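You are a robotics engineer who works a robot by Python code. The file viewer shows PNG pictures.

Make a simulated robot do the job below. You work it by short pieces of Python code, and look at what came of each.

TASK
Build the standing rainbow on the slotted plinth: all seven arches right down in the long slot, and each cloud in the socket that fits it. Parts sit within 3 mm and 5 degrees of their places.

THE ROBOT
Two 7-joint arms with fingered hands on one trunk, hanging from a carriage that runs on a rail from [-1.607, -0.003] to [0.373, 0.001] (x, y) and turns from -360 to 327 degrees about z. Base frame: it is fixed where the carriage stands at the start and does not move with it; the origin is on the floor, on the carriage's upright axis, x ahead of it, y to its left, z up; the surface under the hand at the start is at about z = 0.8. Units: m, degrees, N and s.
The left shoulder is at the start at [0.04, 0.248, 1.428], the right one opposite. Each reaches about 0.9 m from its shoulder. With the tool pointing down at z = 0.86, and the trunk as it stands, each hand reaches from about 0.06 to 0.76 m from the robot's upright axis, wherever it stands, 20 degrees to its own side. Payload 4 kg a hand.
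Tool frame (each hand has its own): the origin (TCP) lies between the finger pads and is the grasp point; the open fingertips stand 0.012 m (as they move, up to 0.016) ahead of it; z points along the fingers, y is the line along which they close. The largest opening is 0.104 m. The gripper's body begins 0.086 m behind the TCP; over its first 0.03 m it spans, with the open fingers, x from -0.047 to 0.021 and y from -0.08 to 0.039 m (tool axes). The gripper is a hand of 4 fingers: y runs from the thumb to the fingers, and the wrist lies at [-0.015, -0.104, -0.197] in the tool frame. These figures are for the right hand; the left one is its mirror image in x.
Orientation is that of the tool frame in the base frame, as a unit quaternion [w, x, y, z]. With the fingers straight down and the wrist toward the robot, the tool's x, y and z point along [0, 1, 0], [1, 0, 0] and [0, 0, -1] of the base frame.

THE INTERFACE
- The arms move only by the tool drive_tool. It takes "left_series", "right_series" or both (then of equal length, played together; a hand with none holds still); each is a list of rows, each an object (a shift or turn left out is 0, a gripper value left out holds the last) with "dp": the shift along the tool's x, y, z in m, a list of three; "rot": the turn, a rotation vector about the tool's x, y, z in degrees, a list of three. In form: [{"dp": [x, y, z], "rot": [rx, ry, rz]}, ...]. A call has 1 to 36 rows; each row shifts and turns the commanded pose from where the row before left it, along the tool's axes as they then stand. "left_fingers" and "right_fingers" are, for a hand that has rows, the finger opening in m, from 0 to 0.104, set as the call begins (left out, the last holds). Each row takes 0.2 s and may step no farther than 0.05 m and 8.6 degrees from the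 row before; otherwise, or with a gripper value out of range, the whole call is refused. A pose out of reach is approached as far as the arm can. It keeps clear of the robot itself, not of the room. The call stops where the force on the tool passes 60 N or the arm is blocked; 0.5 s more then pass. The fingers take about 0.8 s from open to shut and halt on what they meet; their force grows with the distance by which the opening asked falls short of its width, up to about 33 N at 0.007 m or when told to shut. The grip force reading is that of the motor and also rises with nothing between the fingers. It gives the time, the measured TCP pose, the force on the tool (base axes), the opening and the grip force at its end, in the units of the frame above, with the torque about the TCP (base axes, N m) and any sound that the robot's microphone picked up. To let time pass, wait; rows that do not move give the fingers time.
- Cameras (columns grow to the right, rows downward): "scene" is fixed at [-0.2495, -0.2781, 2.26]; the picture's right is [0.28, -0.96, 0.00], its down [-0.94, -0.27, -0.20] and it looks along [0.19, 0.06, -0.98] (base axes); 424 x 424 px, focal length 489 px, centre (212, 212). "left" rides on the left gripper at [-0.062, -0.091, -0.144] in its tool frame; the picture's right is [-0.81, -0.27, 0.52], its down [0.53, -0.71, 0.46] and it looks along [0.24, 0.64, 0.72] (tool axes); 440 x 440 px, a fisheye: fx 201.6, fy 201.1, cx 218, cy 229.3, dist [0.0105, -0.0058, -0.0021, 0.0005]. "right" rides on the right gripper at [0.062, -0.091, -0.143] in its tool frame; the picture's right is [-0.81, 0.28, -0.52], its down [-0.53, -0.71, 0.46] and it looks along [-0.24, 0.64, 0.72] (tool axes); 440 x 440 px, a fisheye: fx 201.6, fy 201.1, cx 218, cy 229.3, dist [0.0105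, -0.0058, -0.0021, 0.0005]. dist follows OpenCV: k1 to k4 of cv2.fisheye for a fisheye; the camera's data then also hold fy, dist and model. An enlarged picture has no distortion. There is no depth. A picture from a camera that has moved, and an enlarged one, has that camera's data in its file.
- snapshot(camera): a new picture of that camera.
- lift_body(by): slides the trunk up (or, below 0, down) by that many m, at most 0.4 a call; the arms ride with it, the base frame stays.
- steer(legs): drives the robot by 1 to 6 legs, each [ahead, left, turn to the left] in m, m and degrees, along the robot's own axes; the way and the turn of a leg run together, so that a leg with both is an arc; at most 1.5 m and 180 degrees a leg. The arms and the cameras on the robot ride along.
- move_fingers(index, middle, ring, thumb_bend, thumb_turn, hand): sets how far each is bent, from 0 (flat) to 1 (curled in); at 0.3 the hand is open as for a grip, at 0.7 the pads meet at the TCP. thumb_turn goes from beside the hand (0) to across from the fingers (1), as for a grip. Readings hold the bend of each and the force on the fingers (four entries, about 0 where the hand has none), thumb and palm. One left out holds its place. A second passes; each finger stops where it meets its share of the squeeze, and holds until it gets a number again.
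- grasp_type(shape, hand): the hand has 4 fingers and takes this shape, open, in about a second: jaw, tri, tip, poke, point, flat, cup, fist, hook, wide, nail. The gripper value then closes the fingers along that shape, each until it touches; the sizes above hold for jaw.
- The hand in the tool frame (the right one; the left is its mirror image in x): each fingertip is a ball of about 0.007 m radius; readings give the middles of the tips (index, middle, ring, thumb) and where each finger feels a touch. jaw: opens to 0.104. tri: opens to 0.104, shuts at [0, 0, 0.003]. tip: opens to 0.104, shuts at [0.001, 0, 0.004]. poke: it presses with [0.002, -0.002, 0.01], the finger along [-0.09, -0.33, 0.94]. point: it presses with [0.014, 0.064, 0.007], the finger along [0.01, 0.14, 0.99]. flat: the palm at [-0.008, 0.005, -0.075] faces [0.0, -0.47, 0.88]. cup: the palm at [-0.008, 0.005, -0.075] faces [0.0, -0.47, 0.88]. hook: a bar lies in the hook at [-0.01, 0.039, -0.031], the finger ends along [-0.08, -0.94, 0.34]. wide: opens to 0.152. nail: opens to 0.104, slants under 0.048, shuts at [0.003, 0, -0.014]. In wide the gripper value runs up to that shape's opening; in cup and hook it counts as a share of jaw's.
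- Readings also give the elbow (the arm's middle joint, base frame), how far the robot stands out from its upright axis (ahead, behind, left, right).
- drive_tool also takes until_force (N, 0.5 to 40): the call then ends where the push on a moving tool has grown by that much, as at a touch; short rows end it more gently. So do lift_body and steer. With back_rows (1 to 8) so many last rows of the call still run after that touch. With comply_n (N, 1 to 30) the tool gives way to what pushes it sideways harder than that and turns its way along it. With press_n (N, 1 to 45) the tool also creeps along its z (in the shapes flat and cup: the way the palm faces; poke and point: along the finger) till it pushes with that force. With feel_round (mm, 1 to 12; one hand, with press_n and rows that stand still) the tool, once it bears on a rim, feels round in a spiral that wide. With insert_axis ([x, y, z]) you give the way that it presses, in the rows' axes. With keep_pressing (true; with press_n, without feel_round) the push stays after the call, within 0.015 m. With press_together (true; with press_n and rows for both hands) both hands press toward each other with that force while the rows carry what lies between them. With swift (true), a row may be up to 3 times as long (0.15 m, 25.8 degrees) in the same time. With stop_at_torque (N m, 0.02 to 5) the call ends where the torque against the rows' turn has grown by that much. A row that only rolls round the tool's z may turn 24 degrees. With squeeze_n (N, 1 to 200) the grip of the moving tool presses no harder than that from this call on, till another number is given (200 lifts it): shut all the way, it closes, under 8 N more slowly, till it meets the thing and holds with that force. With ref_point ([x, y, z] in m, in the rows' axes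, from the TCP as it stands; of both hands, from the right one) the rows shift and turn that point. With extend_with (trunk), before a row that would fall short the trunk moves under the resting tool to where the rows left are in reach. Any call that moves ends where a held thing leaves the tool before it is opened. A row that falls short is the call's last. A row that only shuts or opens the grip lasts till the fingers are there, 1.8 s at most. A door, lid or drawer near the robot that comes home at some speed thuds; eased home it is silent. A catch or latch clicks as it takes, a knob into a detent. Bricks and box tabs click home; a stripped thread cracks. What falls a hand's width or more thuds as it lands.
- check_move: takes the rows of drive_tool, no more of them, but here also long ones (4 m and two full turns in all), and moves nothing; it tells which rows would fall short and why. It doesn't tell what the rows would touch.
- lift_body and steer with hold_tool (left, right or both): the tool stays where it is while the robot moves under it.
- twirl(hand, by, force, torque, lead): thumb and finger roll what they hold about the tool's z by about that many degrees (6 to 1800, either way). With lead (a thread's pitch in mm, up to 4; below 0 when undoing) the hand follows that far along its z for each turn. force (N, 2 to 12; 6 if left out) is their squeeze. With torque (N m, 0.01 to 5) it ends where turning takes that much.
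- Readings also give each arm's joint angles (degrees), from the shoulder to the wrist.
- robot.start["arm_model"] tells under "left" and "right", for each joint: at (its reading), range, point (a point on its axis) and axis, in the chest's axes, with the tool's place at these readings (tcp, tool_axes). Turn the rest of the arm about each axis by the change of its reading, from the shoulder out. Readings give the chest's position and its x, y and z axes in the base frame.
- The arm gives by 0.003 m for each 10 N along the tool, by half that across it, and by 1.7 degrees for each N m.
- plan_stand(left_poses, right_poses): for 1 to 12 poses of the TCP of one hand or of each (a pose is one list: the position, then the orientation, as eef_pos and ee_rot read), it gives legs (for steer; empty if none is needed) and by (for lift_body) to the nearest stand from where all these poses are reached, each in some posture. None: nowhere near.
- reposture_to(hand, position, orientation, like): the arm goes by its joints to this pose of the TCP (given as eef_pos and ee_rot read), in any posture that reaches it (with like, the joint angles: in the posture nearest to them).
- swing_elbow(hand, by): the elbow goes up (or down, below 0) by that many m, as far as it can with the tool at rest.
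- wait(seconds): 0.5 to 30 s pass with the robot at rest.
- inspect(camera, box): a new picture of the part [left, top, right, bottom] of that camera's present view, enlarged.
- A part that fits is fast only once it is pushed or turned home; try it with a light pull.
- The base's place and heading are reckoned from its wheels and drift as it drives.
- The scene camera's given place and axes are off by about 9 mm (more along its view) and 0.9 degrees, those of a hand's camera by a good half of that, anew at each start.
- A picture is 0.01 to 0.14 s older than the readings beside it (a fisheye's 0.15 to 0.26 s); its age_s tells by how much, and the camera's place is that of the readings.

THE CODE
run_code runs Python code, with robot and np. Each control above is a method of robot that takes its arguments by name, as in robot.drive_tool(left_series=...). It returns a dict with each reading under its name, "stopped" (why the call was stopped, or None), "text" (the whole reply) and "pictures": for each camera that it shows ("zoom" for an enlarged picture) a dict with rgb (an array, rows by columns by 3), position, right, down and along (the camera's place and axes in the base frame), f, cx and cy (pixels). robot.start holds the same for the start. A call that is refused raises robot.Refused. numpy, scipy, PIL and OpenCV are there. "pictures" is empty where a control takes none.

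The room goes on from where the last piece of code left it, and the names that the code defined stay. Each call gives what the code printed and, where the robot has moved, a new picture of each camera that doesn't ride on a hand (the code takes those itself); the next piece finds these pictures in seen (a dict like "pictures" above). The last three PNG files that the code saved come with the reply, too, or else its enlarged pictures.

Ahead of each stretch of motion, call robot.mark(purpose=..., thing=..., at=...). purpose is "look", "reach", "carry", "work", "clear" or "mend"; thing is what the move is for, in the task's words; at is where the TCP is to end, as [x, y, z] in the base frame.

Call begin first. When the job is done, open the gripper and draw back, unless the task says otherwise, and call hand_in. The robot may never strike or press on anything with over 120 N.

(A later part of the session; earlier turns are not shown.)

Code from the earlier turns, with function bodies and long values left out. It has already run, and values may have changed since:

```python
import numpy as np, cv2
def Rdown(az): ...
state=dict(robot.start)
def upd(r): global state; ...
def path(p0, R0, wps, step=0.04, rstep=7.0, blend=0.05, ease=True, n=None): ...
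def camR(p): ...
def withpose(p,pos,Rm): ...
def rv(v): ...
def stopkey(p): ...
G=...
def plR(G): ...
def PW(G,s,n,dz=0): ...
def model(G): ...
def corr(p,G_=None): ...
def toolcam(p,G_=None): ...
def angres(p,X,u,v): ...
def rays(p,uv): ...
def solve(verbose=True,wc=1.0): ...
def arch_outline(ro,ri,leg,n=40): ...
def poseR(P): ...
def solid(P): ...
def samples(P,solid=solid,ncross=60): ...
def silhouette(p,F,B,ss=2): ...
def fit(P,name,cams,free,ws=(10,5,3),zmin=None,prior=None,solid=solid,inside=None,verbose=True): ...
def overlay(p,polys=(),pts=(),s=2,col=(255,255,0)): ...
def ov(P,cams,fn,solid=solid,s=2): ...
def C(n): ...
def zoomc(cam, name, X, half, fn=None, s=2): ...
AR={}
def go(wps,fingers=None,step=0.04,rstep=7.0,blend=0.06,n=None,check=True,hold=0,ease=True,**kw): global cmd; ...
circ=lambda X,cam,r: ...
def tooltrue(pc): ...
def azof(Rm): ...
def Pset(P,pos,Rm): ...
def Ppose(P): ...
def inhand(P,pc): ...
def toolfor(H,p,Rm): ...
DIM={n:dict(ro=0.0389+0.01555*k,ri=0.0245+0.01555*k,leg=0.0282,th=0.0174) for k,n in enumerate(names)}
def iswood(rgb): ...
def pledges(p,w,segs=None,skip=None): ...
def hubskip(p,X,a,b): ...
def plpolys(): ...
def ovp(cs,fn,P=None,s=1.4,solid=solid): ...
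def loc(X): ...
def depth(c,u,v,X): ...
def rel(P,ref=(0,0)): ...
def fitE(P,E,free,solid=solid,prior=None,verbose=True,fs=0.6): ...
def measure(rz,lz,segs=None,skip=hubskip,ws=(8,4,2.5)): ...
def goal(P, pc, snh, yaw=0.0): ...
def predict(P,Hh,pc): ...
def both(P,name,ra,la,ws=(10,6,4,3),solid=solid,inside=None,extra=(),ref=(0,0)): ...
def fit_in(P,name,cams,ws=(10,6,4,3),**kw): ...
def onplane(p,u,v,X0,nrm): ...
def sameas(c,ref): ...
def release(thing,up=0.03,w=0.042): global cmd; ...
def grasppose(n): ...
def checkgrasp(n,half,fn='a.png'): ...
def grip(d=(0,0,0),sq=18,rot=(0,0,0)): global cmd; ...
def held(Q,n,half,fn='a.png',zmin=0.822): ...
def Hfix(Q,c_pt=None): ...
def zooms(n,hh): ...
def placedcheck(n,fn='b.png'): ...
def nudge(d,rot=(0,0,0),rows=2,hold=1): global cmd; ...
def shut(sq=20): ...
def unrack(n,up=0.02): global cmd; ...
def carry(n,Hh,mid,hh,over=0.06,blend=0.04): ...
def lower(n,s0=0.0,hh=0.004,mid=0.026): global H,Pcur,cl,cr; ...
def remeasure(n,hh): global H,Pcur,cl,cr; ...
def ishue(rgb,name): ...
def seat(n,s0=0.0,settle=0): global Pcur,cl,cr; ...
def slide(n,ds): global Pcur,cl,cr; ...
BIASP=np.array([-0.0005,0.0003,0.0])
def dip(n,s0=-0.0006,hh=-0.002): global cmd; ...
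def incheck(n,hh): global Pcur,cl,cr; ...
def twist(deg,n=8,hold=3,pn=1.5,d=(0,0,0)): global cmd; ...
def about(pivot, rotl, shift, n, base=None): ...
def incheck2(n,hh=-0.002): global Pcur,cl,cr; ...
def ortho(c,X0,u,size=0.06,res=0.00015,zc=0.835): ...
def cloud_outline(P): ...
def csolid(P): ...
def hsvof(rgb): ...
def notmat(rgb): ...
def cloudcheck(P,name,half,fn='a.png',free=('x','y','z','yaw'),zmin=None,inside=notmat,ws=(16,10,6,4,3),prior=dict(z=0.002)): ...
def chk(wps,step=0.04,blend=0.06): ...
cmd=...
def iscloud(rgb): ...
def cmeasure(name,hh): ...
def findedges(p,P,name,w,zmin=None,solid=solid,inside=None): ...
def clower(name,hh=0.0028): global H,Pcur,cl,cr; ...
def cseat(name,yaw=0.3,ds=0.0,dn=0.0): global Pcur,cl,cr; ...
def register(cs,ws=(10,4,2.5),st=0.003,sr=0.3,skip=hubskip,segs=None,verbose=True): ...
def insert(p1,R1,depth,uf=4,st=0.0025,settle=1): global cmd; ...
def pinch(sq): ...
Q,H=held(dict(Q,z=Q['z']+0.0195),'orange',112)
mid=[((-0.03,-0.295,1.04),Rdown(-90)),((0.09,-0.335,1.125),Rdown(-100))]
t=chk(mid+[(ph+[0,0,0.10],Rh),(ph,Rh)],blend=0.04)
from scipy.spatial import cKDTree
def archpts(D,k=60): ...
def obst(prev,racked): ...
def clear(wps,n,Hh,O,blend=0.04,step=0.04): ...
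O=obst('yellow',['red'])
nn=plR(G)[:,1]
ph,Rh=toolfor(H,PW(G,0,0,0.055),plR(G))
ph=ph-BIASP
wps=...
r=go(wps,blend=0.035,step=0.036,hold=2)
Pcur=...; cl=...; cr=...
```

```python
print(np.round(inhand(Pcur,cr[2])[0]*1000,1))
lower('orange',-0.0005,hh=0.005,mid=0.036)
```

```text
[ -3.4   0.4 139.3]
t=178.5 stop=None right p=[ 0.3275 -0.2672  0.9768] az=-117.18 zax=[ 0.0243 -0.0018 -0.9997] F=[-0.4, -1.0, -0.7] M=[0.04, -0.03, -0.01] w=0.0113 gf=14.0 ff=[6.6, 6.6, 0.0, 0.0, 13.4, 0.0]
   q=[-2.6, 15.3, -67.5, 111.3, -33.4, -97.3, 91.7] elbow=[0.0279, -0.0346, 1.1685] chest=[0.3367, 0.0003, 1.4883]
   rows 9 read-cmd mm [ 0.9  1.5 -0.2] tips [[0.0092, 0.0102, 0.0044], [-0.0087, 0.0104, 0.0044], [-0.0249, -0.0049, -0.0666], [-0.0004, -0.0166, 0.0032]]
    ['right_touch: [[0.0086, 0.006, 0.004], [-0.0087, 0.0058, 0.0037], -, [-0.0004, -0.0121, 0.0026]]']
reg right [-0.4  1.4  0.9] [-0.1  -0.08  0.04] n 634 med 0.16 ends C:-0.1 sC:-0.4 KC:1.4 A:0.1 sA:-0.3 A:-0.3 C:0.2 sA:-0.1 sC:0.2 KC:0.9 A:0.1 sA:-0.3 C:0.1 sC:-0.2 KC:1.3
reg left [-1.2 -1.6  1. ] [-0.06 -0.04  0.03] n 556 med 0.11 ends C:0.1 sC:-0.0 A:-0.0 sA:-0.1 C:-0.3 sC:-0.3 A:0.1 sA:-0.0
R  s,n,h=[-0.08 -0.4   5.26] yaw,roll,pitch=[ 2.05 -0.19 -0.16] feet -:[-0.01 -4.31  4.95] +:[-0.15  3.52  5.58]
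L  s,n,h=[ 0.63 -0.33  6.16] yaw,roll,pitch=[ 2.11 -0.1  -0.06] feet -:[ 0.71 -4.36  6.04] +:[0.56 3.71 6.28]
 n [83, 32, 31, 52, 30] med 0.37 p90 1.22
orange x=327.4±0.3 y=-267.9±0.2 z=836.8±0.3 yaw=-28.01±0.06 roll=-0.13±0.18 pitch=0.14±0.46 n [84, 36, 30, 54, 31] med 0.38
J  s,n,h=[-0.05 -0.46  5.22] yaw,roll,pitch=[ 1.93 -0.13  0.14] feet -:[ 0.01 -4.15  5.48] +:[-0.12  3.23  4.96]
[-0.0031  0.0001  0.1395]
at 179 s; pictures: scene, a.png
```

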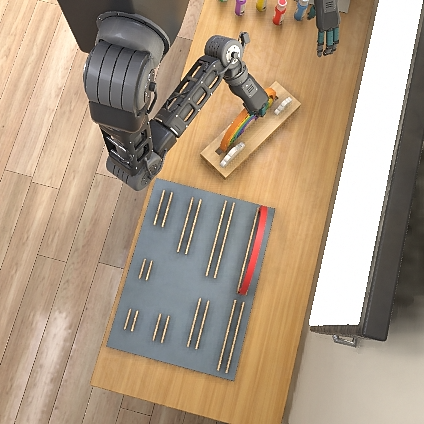

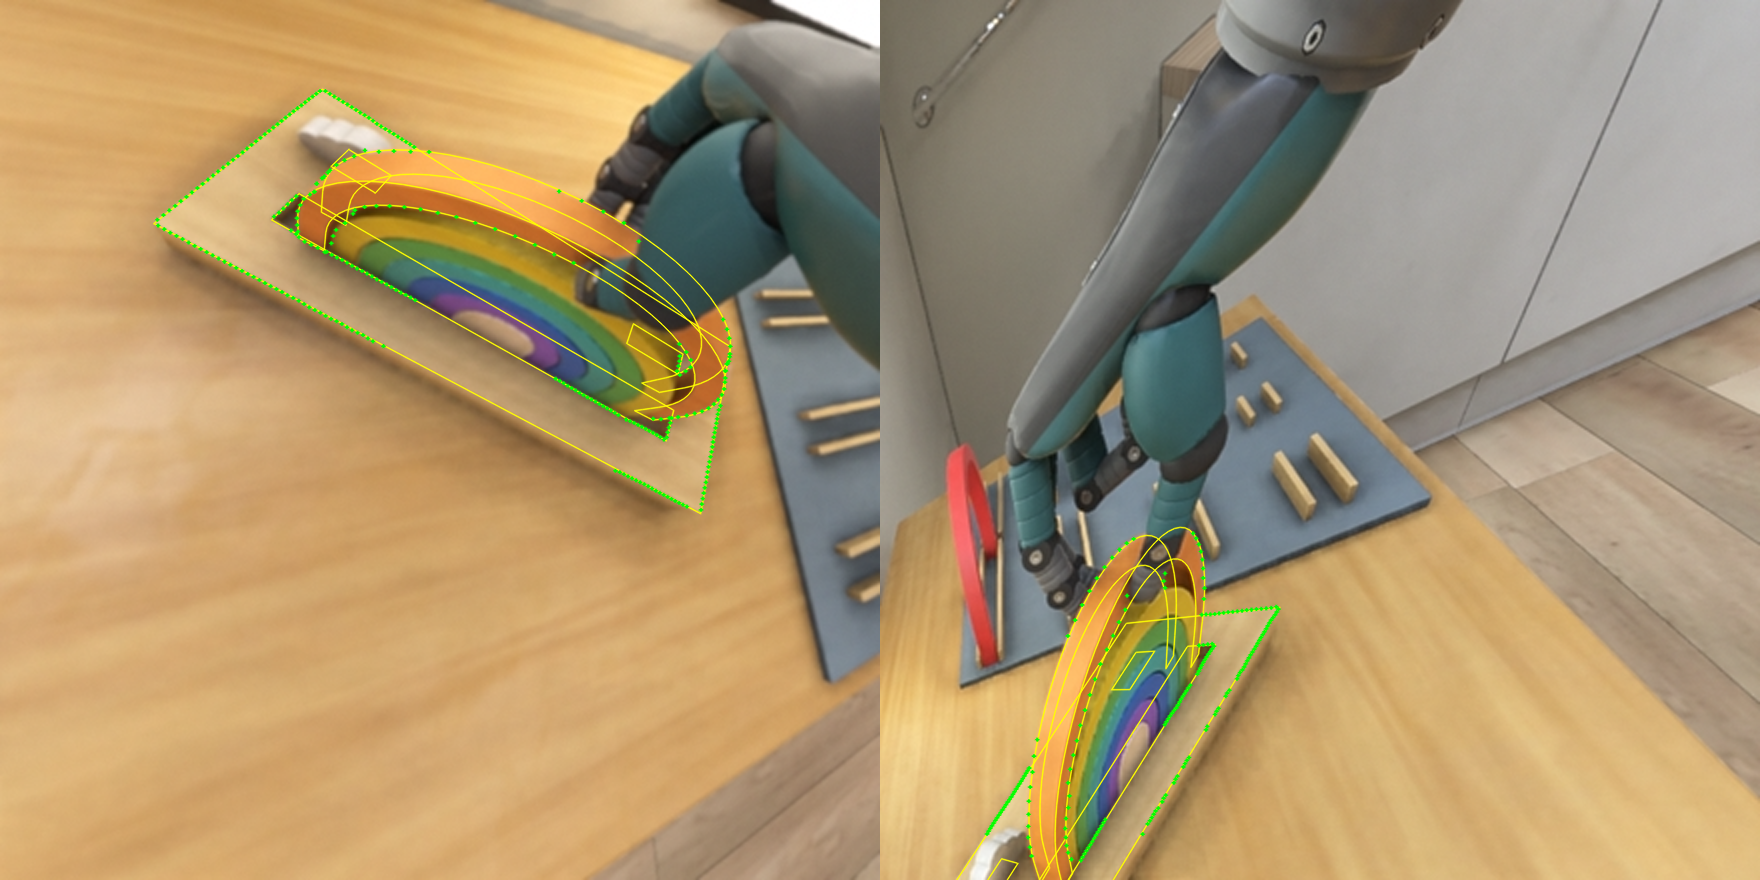

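```python
upd(robot.wait(seconds=1.0)); print(state['right_fingertips'],state['right_finger forces'],state['right_gripper_width'])
remeasure('orange',0.005)
```

```text
[[0.0092, 0.0102, 0.0044], [-0.0087, 0.0104, 0.0044], [-0.0249, -0.0049, -0.0666], [-0.0004, -0.0166, 0.0032]] [6.6, 6.6, 0.1, 0.0, 13.3, 0.0] 0.0113
reg right [-0.5  1.4  0.8] [-0.09 -0.09  0.06] n 671 med 0.16 ends C:-0.1 sC:-0.4 KC:1.0 A:0.1 sA:-0.3 A:-0.3 C:0.2 sA:-0.1 sC:0.3 KC:1.0 A:0.1 sA:-0.3 C:0.1 sC:-0.2 KC:1.3
reg left [-1.2 -1.6  1. ] [-0.06 -0.03  0.02] n 521 med 0.11 ends C:0.1 sC:-0.0 A:-0.0 sA:-0.1 C:-0.3 sC:-0.3 A:0.1 sA:0.0
R  s,n,h=[ 0.42 -0.29  5.08] yaw,roll,pitch=[ 2.26 -0.15 -1.02] feet -:[ 0.52 -4.63  3.12] +:[0.31 4.04 7.04]
L  s,n,h=[ 0.8  -0.36  5.94] yaw,roll,pitch=[ 2.31 -0.2  -0.24] feet -:[ 0.89 -4.78  5.48] +:[0.71 4.07 6.4 ]
 n [81, 31, 31, 52, 30] med 0.38 p90 1.16
orange x=327.3±0.3 y=-268.0±0.2 z=836.6±0.4 yaw=-27.80±0.06 roll=-0.23±0.20 pitch=0.06±0.50 n [81, 33, 31, 51, 31] med 0.38
J  s,n,h=[-0.09 -0.6   4.94] yaw,roll,pitch=[ 2.13 -0.23  0.06] feet -:[-0.02 -4.68  5.05] +:[-0.17  3.48  4.82]
[-0.0031  0.0003  0.1396]
at 180 s; pictures: scene, a.png
```

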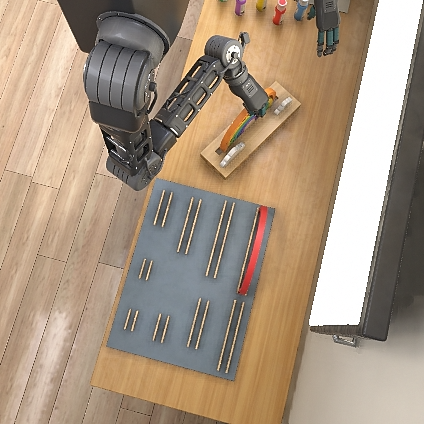

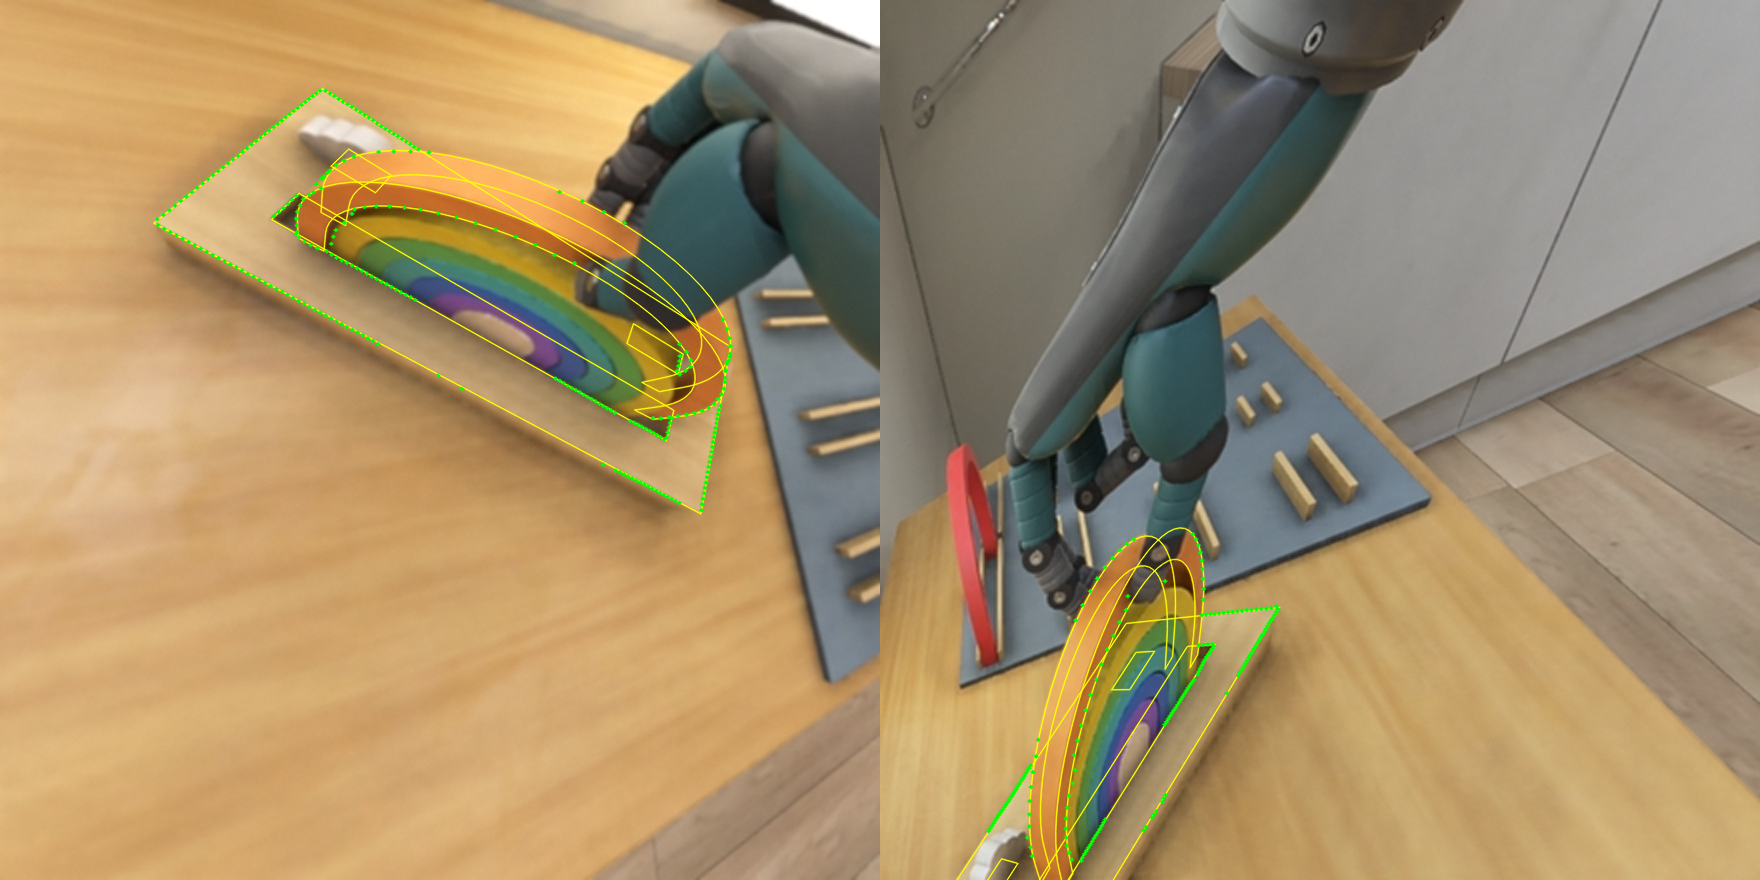

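```python
p1,R1=goal(Pcur,cr[2],(-0.0005,0,0.0035),yaw=-0.3)
go([(p1,R1)],n=3,hold=2)
remeasure('orange',0.0035)
```

```text
t=180.6 stop=None right p=[ 0.3284 -0.2678  0.9747] az=-119.43 zax=[ 0.0281 -0.0032 -0.9996] F=[0.0, -0.8, -1.5] M=[-0.01, -0.02, 0.01] w=0.0113 gf=13.9 ff=[6.6, 6.7, 0.0, 0.1, 13.5, 0.1]
   q=[-3.1, 14.7, -66.8, 110.7, -33.8, -97.9, 93.1] elbow=[0.0354, -0.0342, 1.1647] chest=[0.3367, 0.0002, 1.4883]
   rows 5 read-cmd mm [ 2.3  0.6 -0.9] tips [[0.0092, 0.0102, 0.0044], [-0.0087, 0.0104, 0.0044], [-0.0249, -0.0049, -0.0666], [-0.0004, -0.0166, 0.0032]]
    ['right_touch: [[0.0088, 0.0057, 0.0041], [-0.0084, 0.005, 0.0035], -, [-0.0003, -0.0118, 0.0033]]']
reg right [-0.1 -1.2  0.2] [-0.04 -0.21 -0.01] n 677 med 0.16 ends C:0.0 sC:-0.3 KC:-0.3 A:0.0 sA:-0.3 A:-0.3 C:0.3 sA:-0.0 sC:0.3 KC:0.5 A:0.1 sA:-0.2 C:-0.1 sC:-0.3 KC:-0.4
reg left [-1.1 -1.4  1. ] [-0.05 -0.02  0.03] n 551 med 0.11 ends C:0.0 A:-0.1 sA:-0.1 C:-0.1 A:0.1 sA:0.1
R  s,n,h=[ 0.1  -0.71  3.54] yaw,roll,pitch=[ 0.23 -0.14 -0.96] feet -:[ 0.12 -1.17  1.7 ] +:[ 0.08 -0.26  5.38]
L  s,n,h=[ 1.07 -0.68  4.44] yaw,roll,pitch=[ 0.38 -0.16 -0.96] feet -:[ 1.09 -1.42  2.6 ] +:[1.05 0.07 6.27]
 n [88, 30, 33, 59, 30] med 0.42 p90 1.34
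orange x=327.4±0.2 y=-268.3±0.2 z=835.1±0.4 yaw=-29.79±0.06 roll=-0.12±0.16 pitch=-0.69±0.42 n [83, 30, 32, 59, 30] med 0.4
J  s,n,h=[ 0.1  -0.8   3.47] yaw,roll,pitch=[ 0.15 -0.12 -0.69] feet -:[ 0.1  -1.09  2.15] +:[ 0.09 -0.5   4.8 ]
[-0.0021  0.0005  0.1396]
at 181 s; pictures: scene, a.png
```

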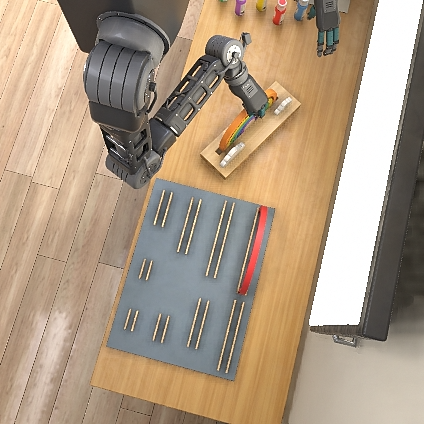

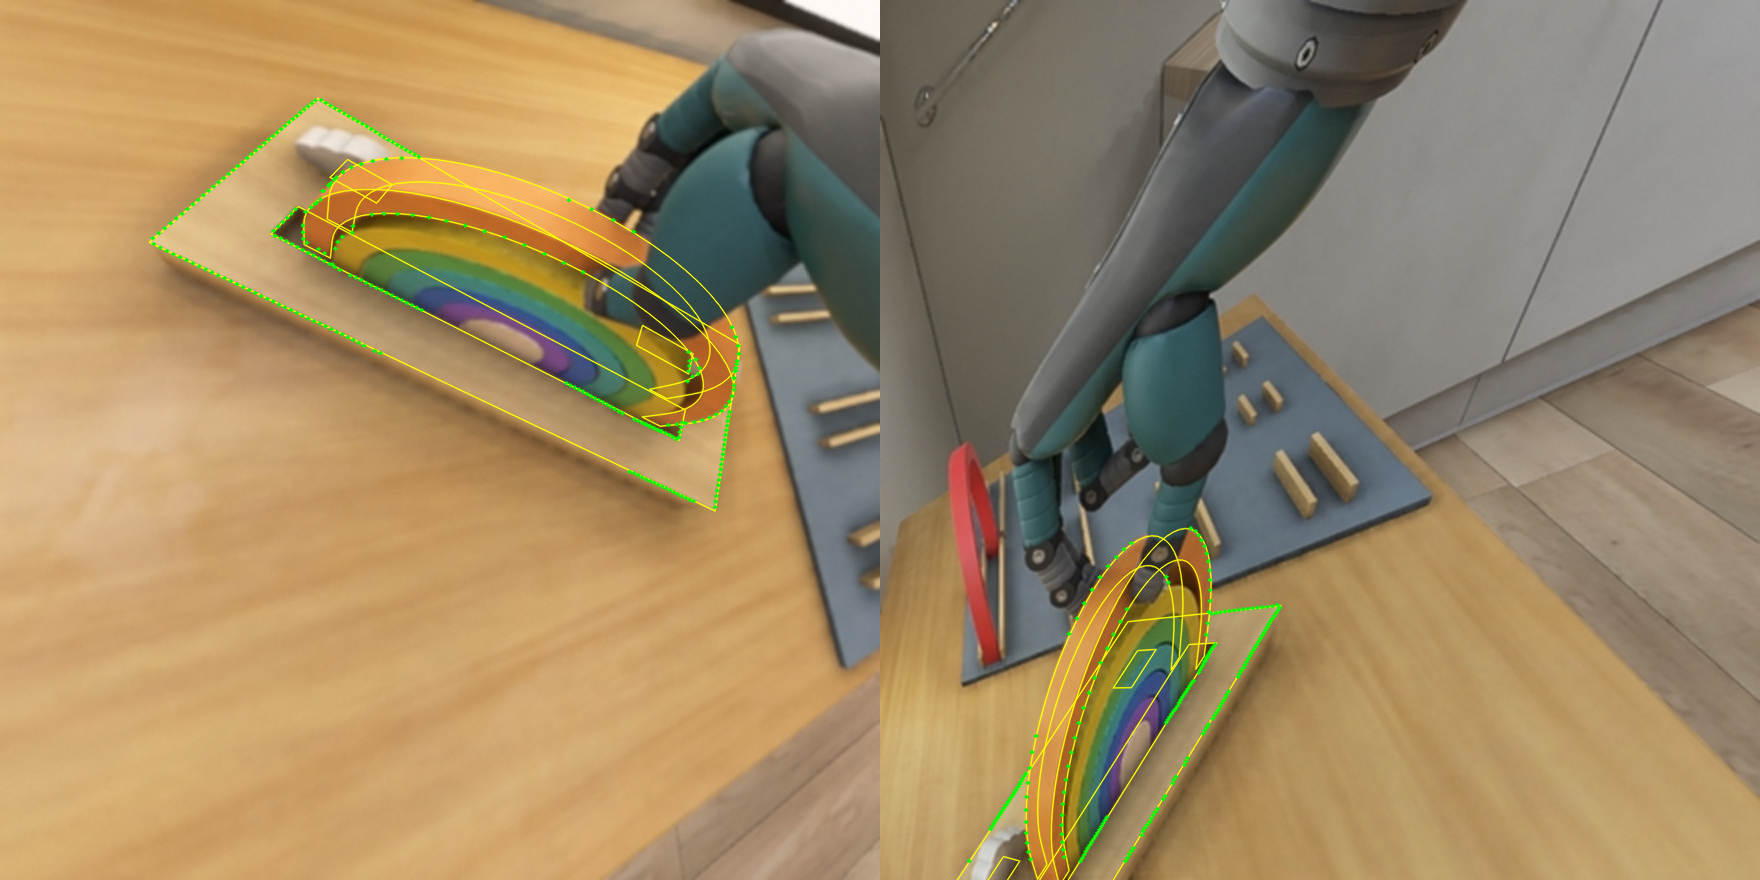

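```python
print({k:v for k,v in Pcur.items() if not k.startswith('_')})
Pcur=dict(Pcur,pitch=Pcur['pitch']*0.35); H=inhand(Pcur,cr[2])
r=seat('orange',-0.0004,settle=1)
```

```text
{'x': np.float64(0.3273753573184817), 'y': np.float64(-0.26825472353219015), 'z': np.float64(0.8350964529791065), 'yaw': np.float64(-0.519848382754401), 'roll': np.float64(-0.002095012038465815), 'pitch': np.float64(-0.012120492110174175), 'ro': 0.1168, 'ri': 0.10250000000000001, 'leg': 0.0275, 'th': 0.0172}
t=183.3 stop=stopped in row 10 (right hand): the force on the tool changed by as much as was asked; the commanded pose now lies on the row's line, as far along as the tool got right p=[ 0.3259 -0.2672  0.9602] az=-119.43 zax=[ 0.0286 -0.0013 -0.9996] F=[-0.6, 0.6, 0.9] M=[0.01, 0.01, -0.03] w=0.0114 gf=14.1 ff=[6.8, 7.1, 0.0, 0.1, 13.9, 0.0]
   q=[-2.9, 14.7, -67.2, 108.3, -33.4, -96.2, 94.7] elbow=[0.0328, -0.0368, 1.1676] chest=[0.3368, 0.0002, 1.4882]
   went down 14.5 rows 10 [[0.009, 0.0063, 0.0034], [-0.009, 0.006, 0.0035], None, [-0.0002, -0.0129, 0.0032]] []
reg right [0.2 0.1 0.3] [-0.14 -0.22  0.07] n 682 med 0.18 ends C:0.2 sC:-0.2 A:0.0 sA:-0.3 A:-0.3 C:0.2 sA:-0.1 sC:0.1 A:0.2 sA:-0.3 C:-0.2 sC:-0.5
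reg left [-1.4 -1.8  1. ] [-0.02 -0.06  0.01] n 552 med 0.15 ends C:0.0 A:0.1 sA:0.0 C:-0.2 A:-0.1 sA:-0.1
by hand  s,n,h=[  0.83  -0.3  -11.15] yaw,roll,pitch=[ 0.14 -0.13 -0.19] feet -:[  0.83  -0.56 -11.52] +:[  0.83  -0.04 -10.78]
orange x=326.9±0.2 y=-267.0±0.3 z=820.9±0.3 yaw=-29.74±0.07 roll=-0.01±0.22 pitch=-0.19±0.21 n [67, 27, 26, 54, 21] med 0.37
  s,n,h=[ -0.95   0.1  -10.74] yaw,roll,pitch=[ 0.2  -0.01 -0.19] feet -:[ -0.95  -0.28 -11.11] +:[ -0.95   0.49 -10.38]
at 183 s; pictures: scene, a.png
```

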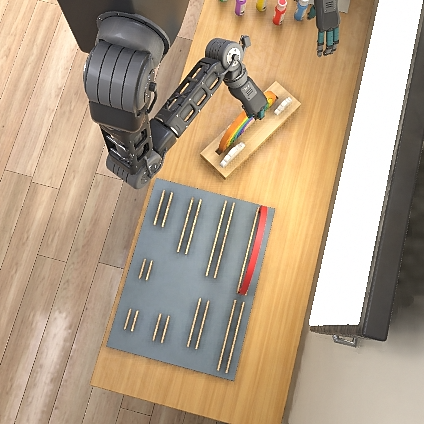

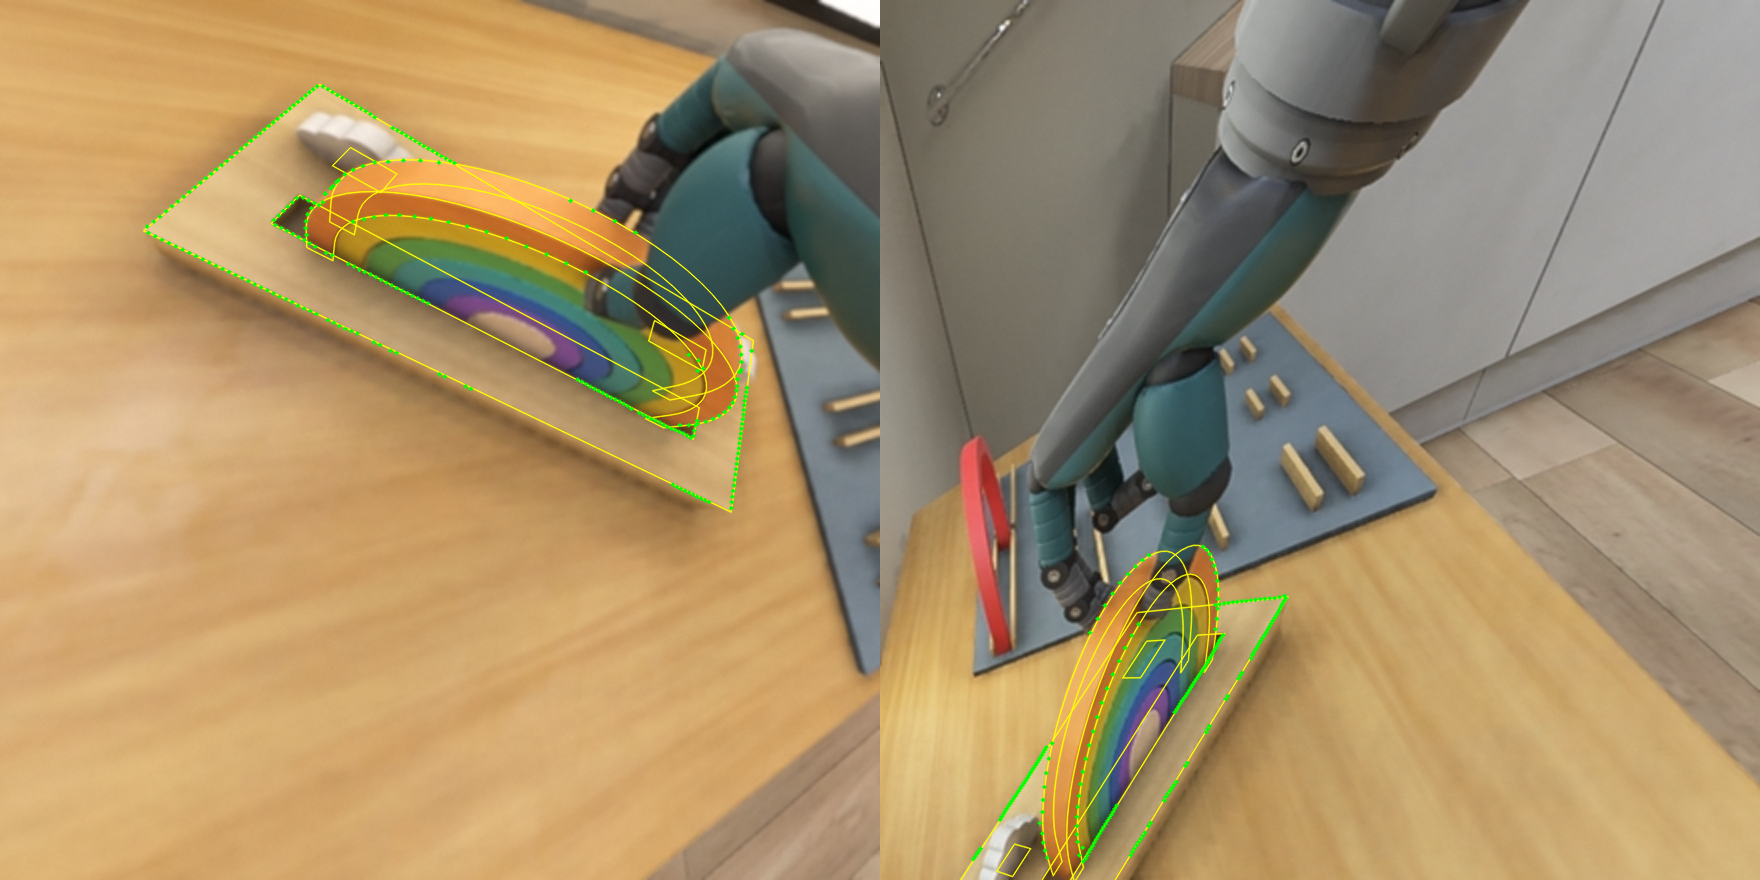

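```python
ovp([cr[3],cr[4],cl[3]],'a.png',Pcur,1.5)
from PIL import Image
im=np.hstack([c['rgb'] for c in (cr[3],cr[4],cl[3])]); Image.fromarray(im).resize((int(im.shape[1]*1.5),int(im.shape[0]*1.5)),Image.BICUBIC).save('b.png')
for cs in (cr[2:],cl[2:],cr[2:]+cl[2:]):
    Pq=fit(dict(Pcur,pitch=0.,z=G['pz']-0.0112),'orange',cs,['x','y','yaw','roll'],ws=(6,4,3),zmin=G['pz']+0.002); rel(Pq)
```

```text
orange x=326.9±0.3 y=-266.6±0.3 yaw=-29.72±0.11 roll=0.24±0.24 n [67, 28, 25] med 0.44
  s,n,h=[ -1.11   0.41 -11.2 ] yaw,roll,pitch=[0.21 0.24 0.  ] feet -:[ -1.11  -0.   -11.2 ] +:[ -1.11   0.82 -11.2 ]
orange x=326.3±2.2 y=-267.1±0.6 yaw=-29.67±0.18 roll=0.03±0.58 n [54, 22] med 0.28
  s,n,h=[ -1.45  -0.3  -11.2 ] yaw,roll,pitch=[ 0.27  0.03 -0.  ] feet -:[ -1.45  -0.8  -11.2 ] +:[ -1.45   0.21 -11.2 ]
orange x=326.9±0.2 y=-266.7±0.3 yaw=-29.75±0.08 roll=0.19±0.20 n [69, 27, 25, 54, 22] med 0.38
  s,n,h=[ -1.08   0.26 -11.2 ] yaw,roll,pitch=[0.18 0.19 0.  ] feet -:[ -1.08  -0.08 -11.2 ] +:[ -1.08   0.61 -11.2 ]
at 183 s; pictures: a.png, b.png
```

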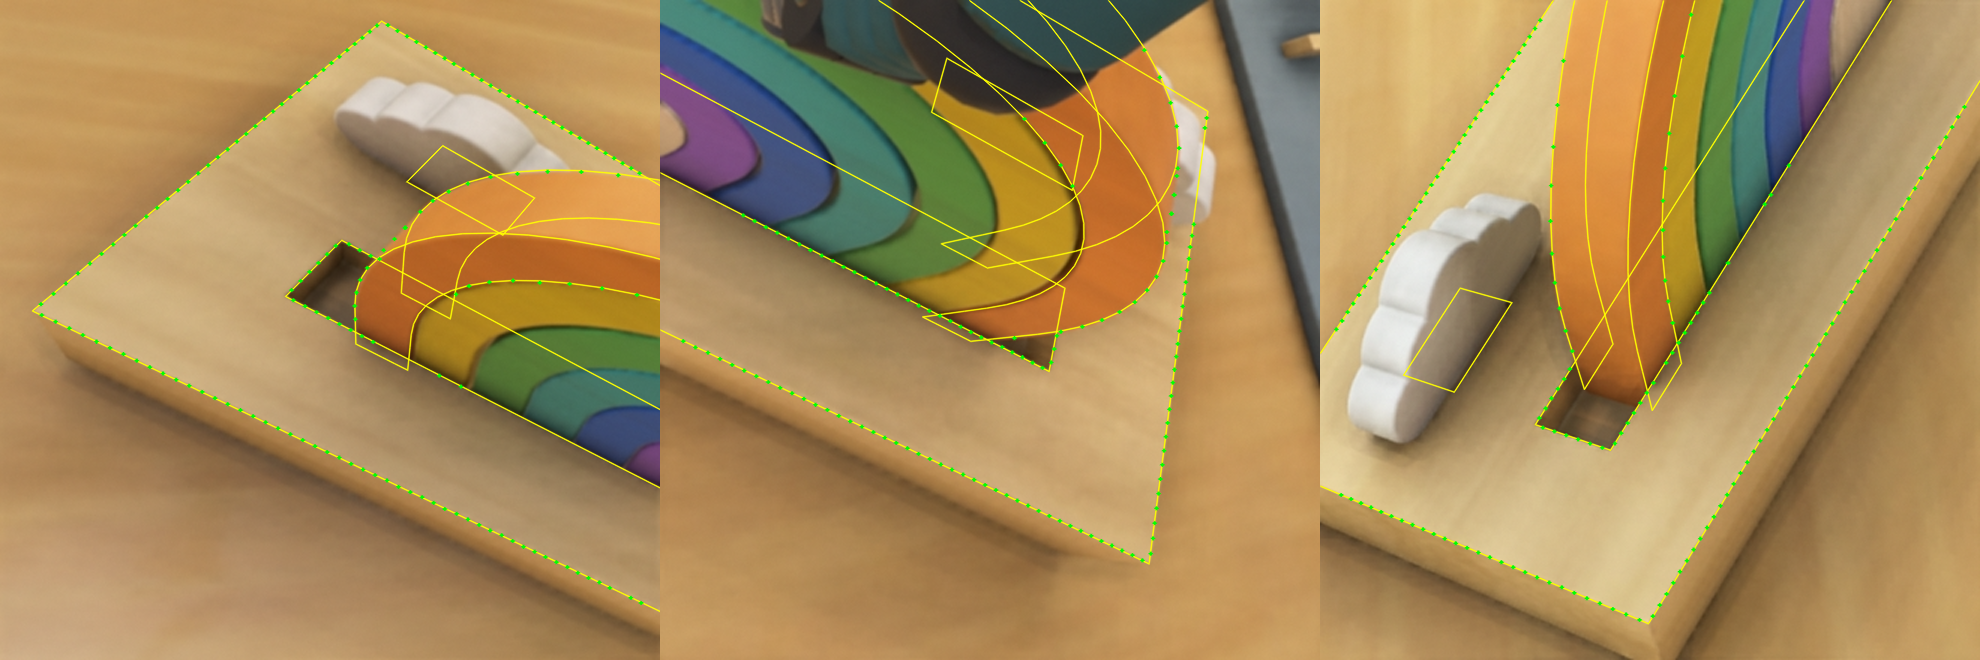

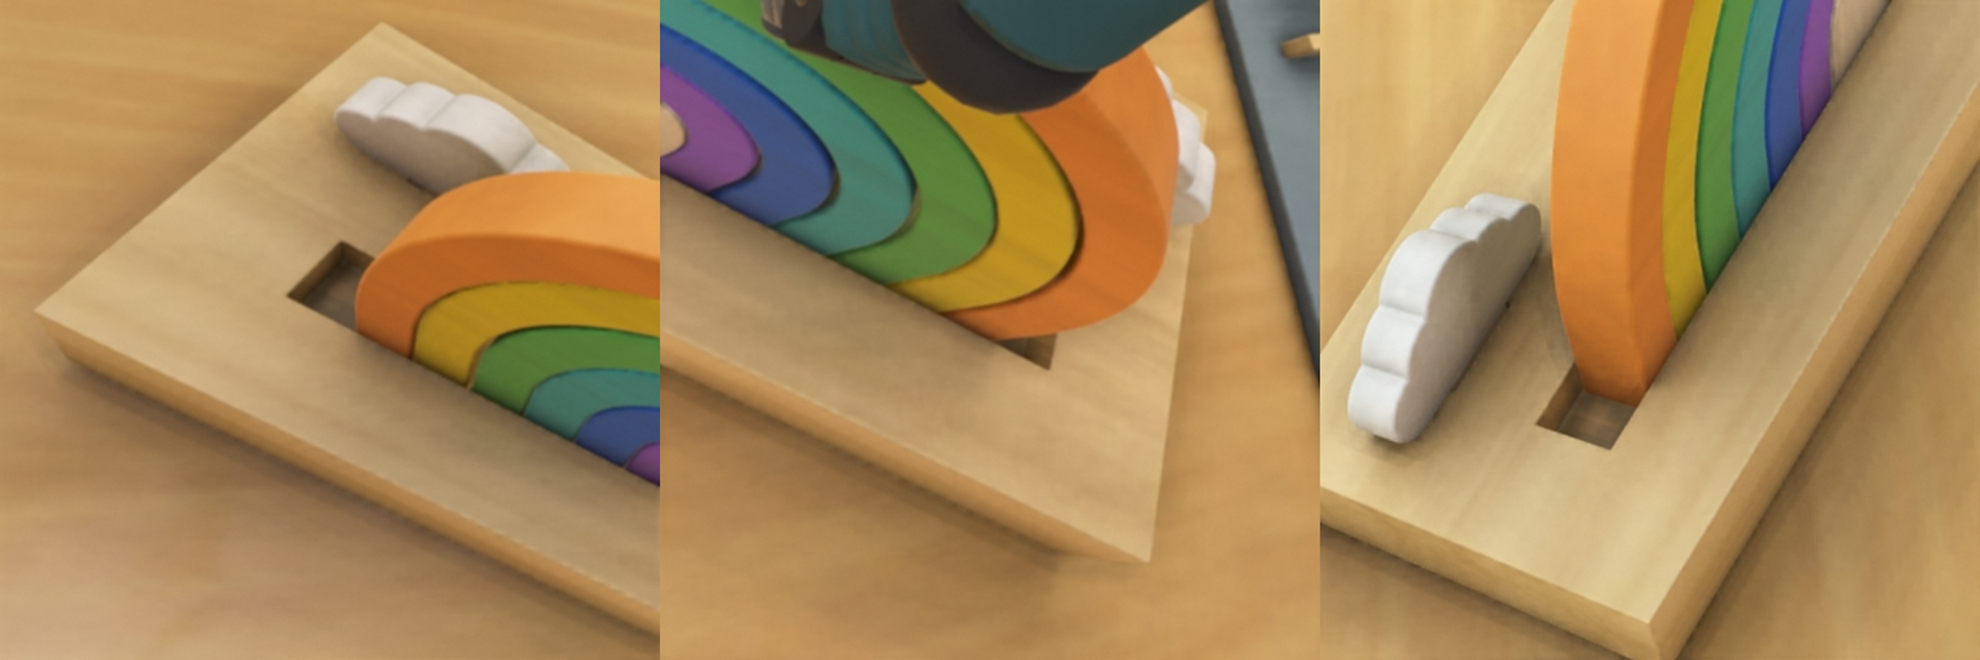

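```python
release('orange arch')
placedcheck('orange')
pg,Rg=grasppose('red'); pg=pg+np.array([-0.0005,-0.0015,0])
robot.mark(purpose='reach',thing='red arch',at=[float(v) for v in pg])
wps=[((0.275,-0.285,1.025),Rdown(-114)),((0.02,-0.368,1.03),Rdown(-92)),(pg+[0,0,0.04],Rg),(pg,Rg)]
print(chk(wps,blend=0.03))
r=go(wps,blend=0.03,hold=2)
if r: Q,c=checkgrasp('red',122)
```

```text
t=185.6 stop=None right p=[ 0.3282 -0.2654  0.9905] az=-119.31 zax=[ 0.0296  0.0026 -0.9996] F=[0.4, 0.6, -0.9] M=[0.0, -0.02, 0.01] w=0.0411 gf=0.1 ff=[0.0, 0.1, 0.0, 0.1, 0.1, 0.0]
   q=[-3.0, 14.4, -66.9, 113.1, -33.8, -100.1, 91.6] elbow=[0.0316, -0.0327, 1.1665] chest=[0.3367, 0.0003, 1.4882]
[]
reg left [-1.2 -1.8  1.2] [-0.04 -0.05  0.01] n 564 med 0.17 ends C:0.1 A:0.1 sA:0.1 C:-0.3 A:-0.1 sA:-0.1
orange x=325.5±3.4 y=-267.0±0.6 yaw=-29.76±0.20 roll=0.06±0.73 n [59, 22] med 0.33
  s,n,h=[ -2.17  -0.62 -11.8 ] yaw,roll,pitch=[ 0.18  0.06 -0.  ] feet -:[ -2.17  -0.97 -11.8 ] +:[ -2.17  -0.28 -11.8 ]
('every row is in reach', 14)
t=189.1 stop=None right p=[-0.047  -0.3753  0.9627] az=-90.34 zax=[-0.006  0.004 -1.   ] F=[0.6, -0.2, -0.2] M=[0.03, -0.01, -0.02] w=0.0411 gf=0.0 ff=[0.1, 0.1, 0.0, 0.0, 0.0, 0.0]
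   q=[-6.7, 75.2, -43.1, 112.2, 4.3, -33.3, 75.6] elbow=[-0.217, -0.0503, 1.3832] chest=[0.3368, 0.0002, 1.489]
   rows 16 read-cmd mm [1.1 3.4 0.5] tips [[0.0082, 0.0281, 0.0037], [-0.009, 0.0282, 0.0037], [-0.0251, -0.0071, -0.0549], [0.0001, -0.029, 0.0035]]
red x=-47.2±0.5 y=-378.2±0.6 z=806.5±0.7 yaw=-0.12±0.35 n [86] med 0.24
crown in tool mm [1.  3.  3.4] tool az -90.36 true-cmd [-0.1  3.4  0.5]
at 189 s; pictures: scene, b.png, a.png
```

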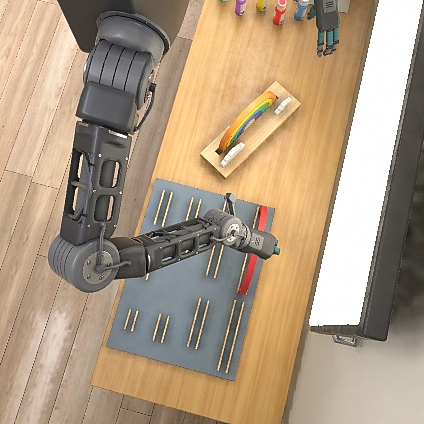

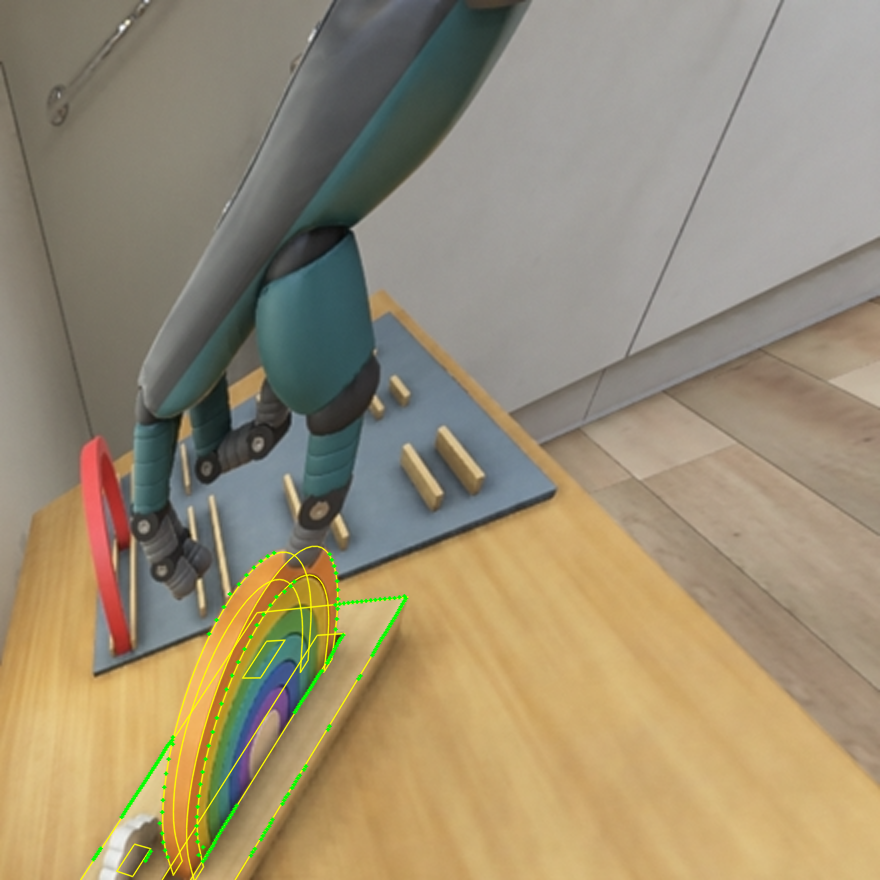

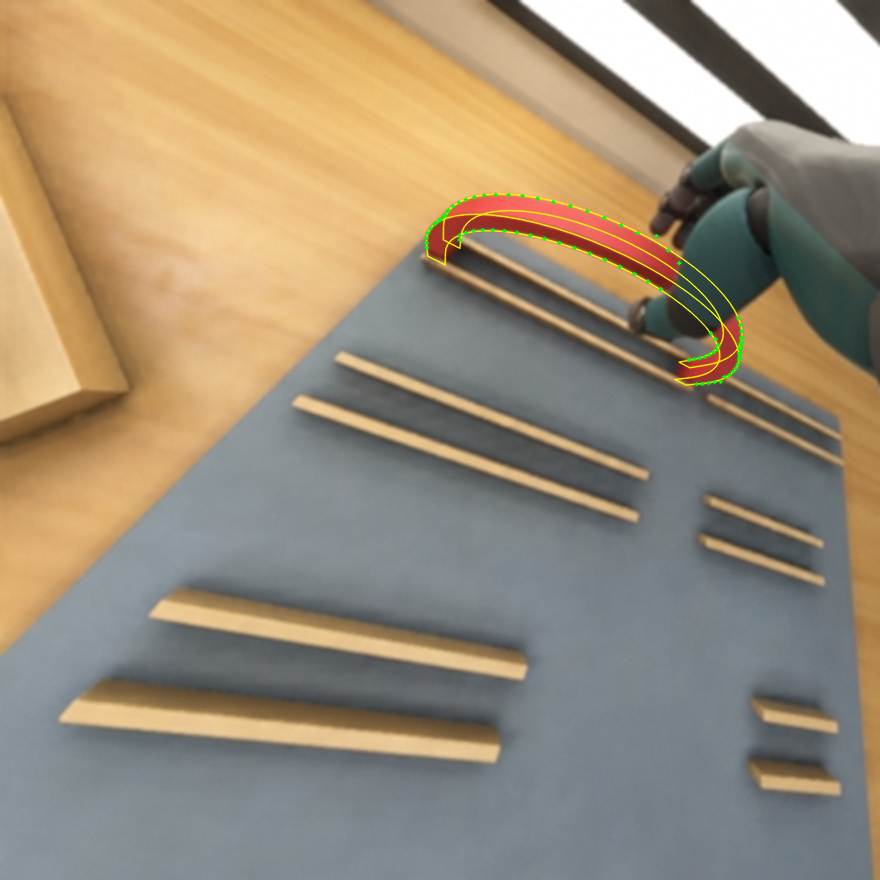

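```python
Q,c=checkgrasp('red',95,'b.png')
pinch(14)
r=unrack('red arch')
Q,H=held(dict(Q,z=Q['z']+0.0195),'red',95)
```

```text
red x=-47.4±0.3 y=-377.7±0.3 z=807.0±0.5 yaw=-0.14±0.17 n [78] med 0.31
crown in tool mm [0.8 2.5 3. ] tool az -90.36 true-cmd [-0.1  3.4  0.5]
t=190.6 stop=None right p=[-0.047  -0.3751  0.9625] az=-90.34 zax=[-0.006  0.004 -1.   ] F=[-0.1, 0.3, 0.6] M=[0.0, -0.02, -0.04] w=0.0144 gf=14.2 ff=[4.9, 4.3, 0.0, 0.0, 9.1, 0.0]
   q=[-6.7, 75.1, -43.1, 112.2, 4.3, -33.4, 75.6] elbow=[-0.217, -0.0503, 1.3832] chest=[0.3368, 0.0003, 1.489]
    [[0.0092, 0.0088, 0.0044], [-0.009, 0.0096, 0.0034], None, [-0.0004, -0.009, 0.0027]] [0.05, -0.1, 0.13]
[6.5, 6.5, 0.0, 0.1, 12.8, 0.0] [[0.0081, 0.0092, 0.0035], [-0.0076, 0.0093, 0.0029], None, [0.0002, -0.0087, 0.0028]] 0.0141
t=192.7 stop=None right p=[-0.0489 -0.377   0.9829] az=-90.34 zax=[-0.006  0.004 -1.   ] F=[-0.3, 0.1, -0.5] M=[-0.03, 0.01, 0.01] w=0.0141 gf=15.0 ff=[6.4, 6.6, 0.0, 0.1, 13.1, 0.0]
   q=[-6.8, 78.5, -42.2, 115.5, 6.2, -34.4, 76.3] elbow=[-0.2254, -0.0503, 1.4029] chest=[0.3368, 0.0003, 1.489]
    [[0.0081, 0.0089, 0.0037], [-0.0081, 0.0092, 0.0027], None, [-0.0002, -0.0085, 0.0029]]
red x=-47.7±0.3 y=-375.8±0.4 z=827.5±0.5 yaw=0.08±0.15 roll=0.82±0.24 pitch=0.48±0.48 n [100] med 0.27
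in hand [  0.4   0.6 154.8] [0.65 0.15 0.46]
at 193 s; pictures: scene, b.png, a.png
```

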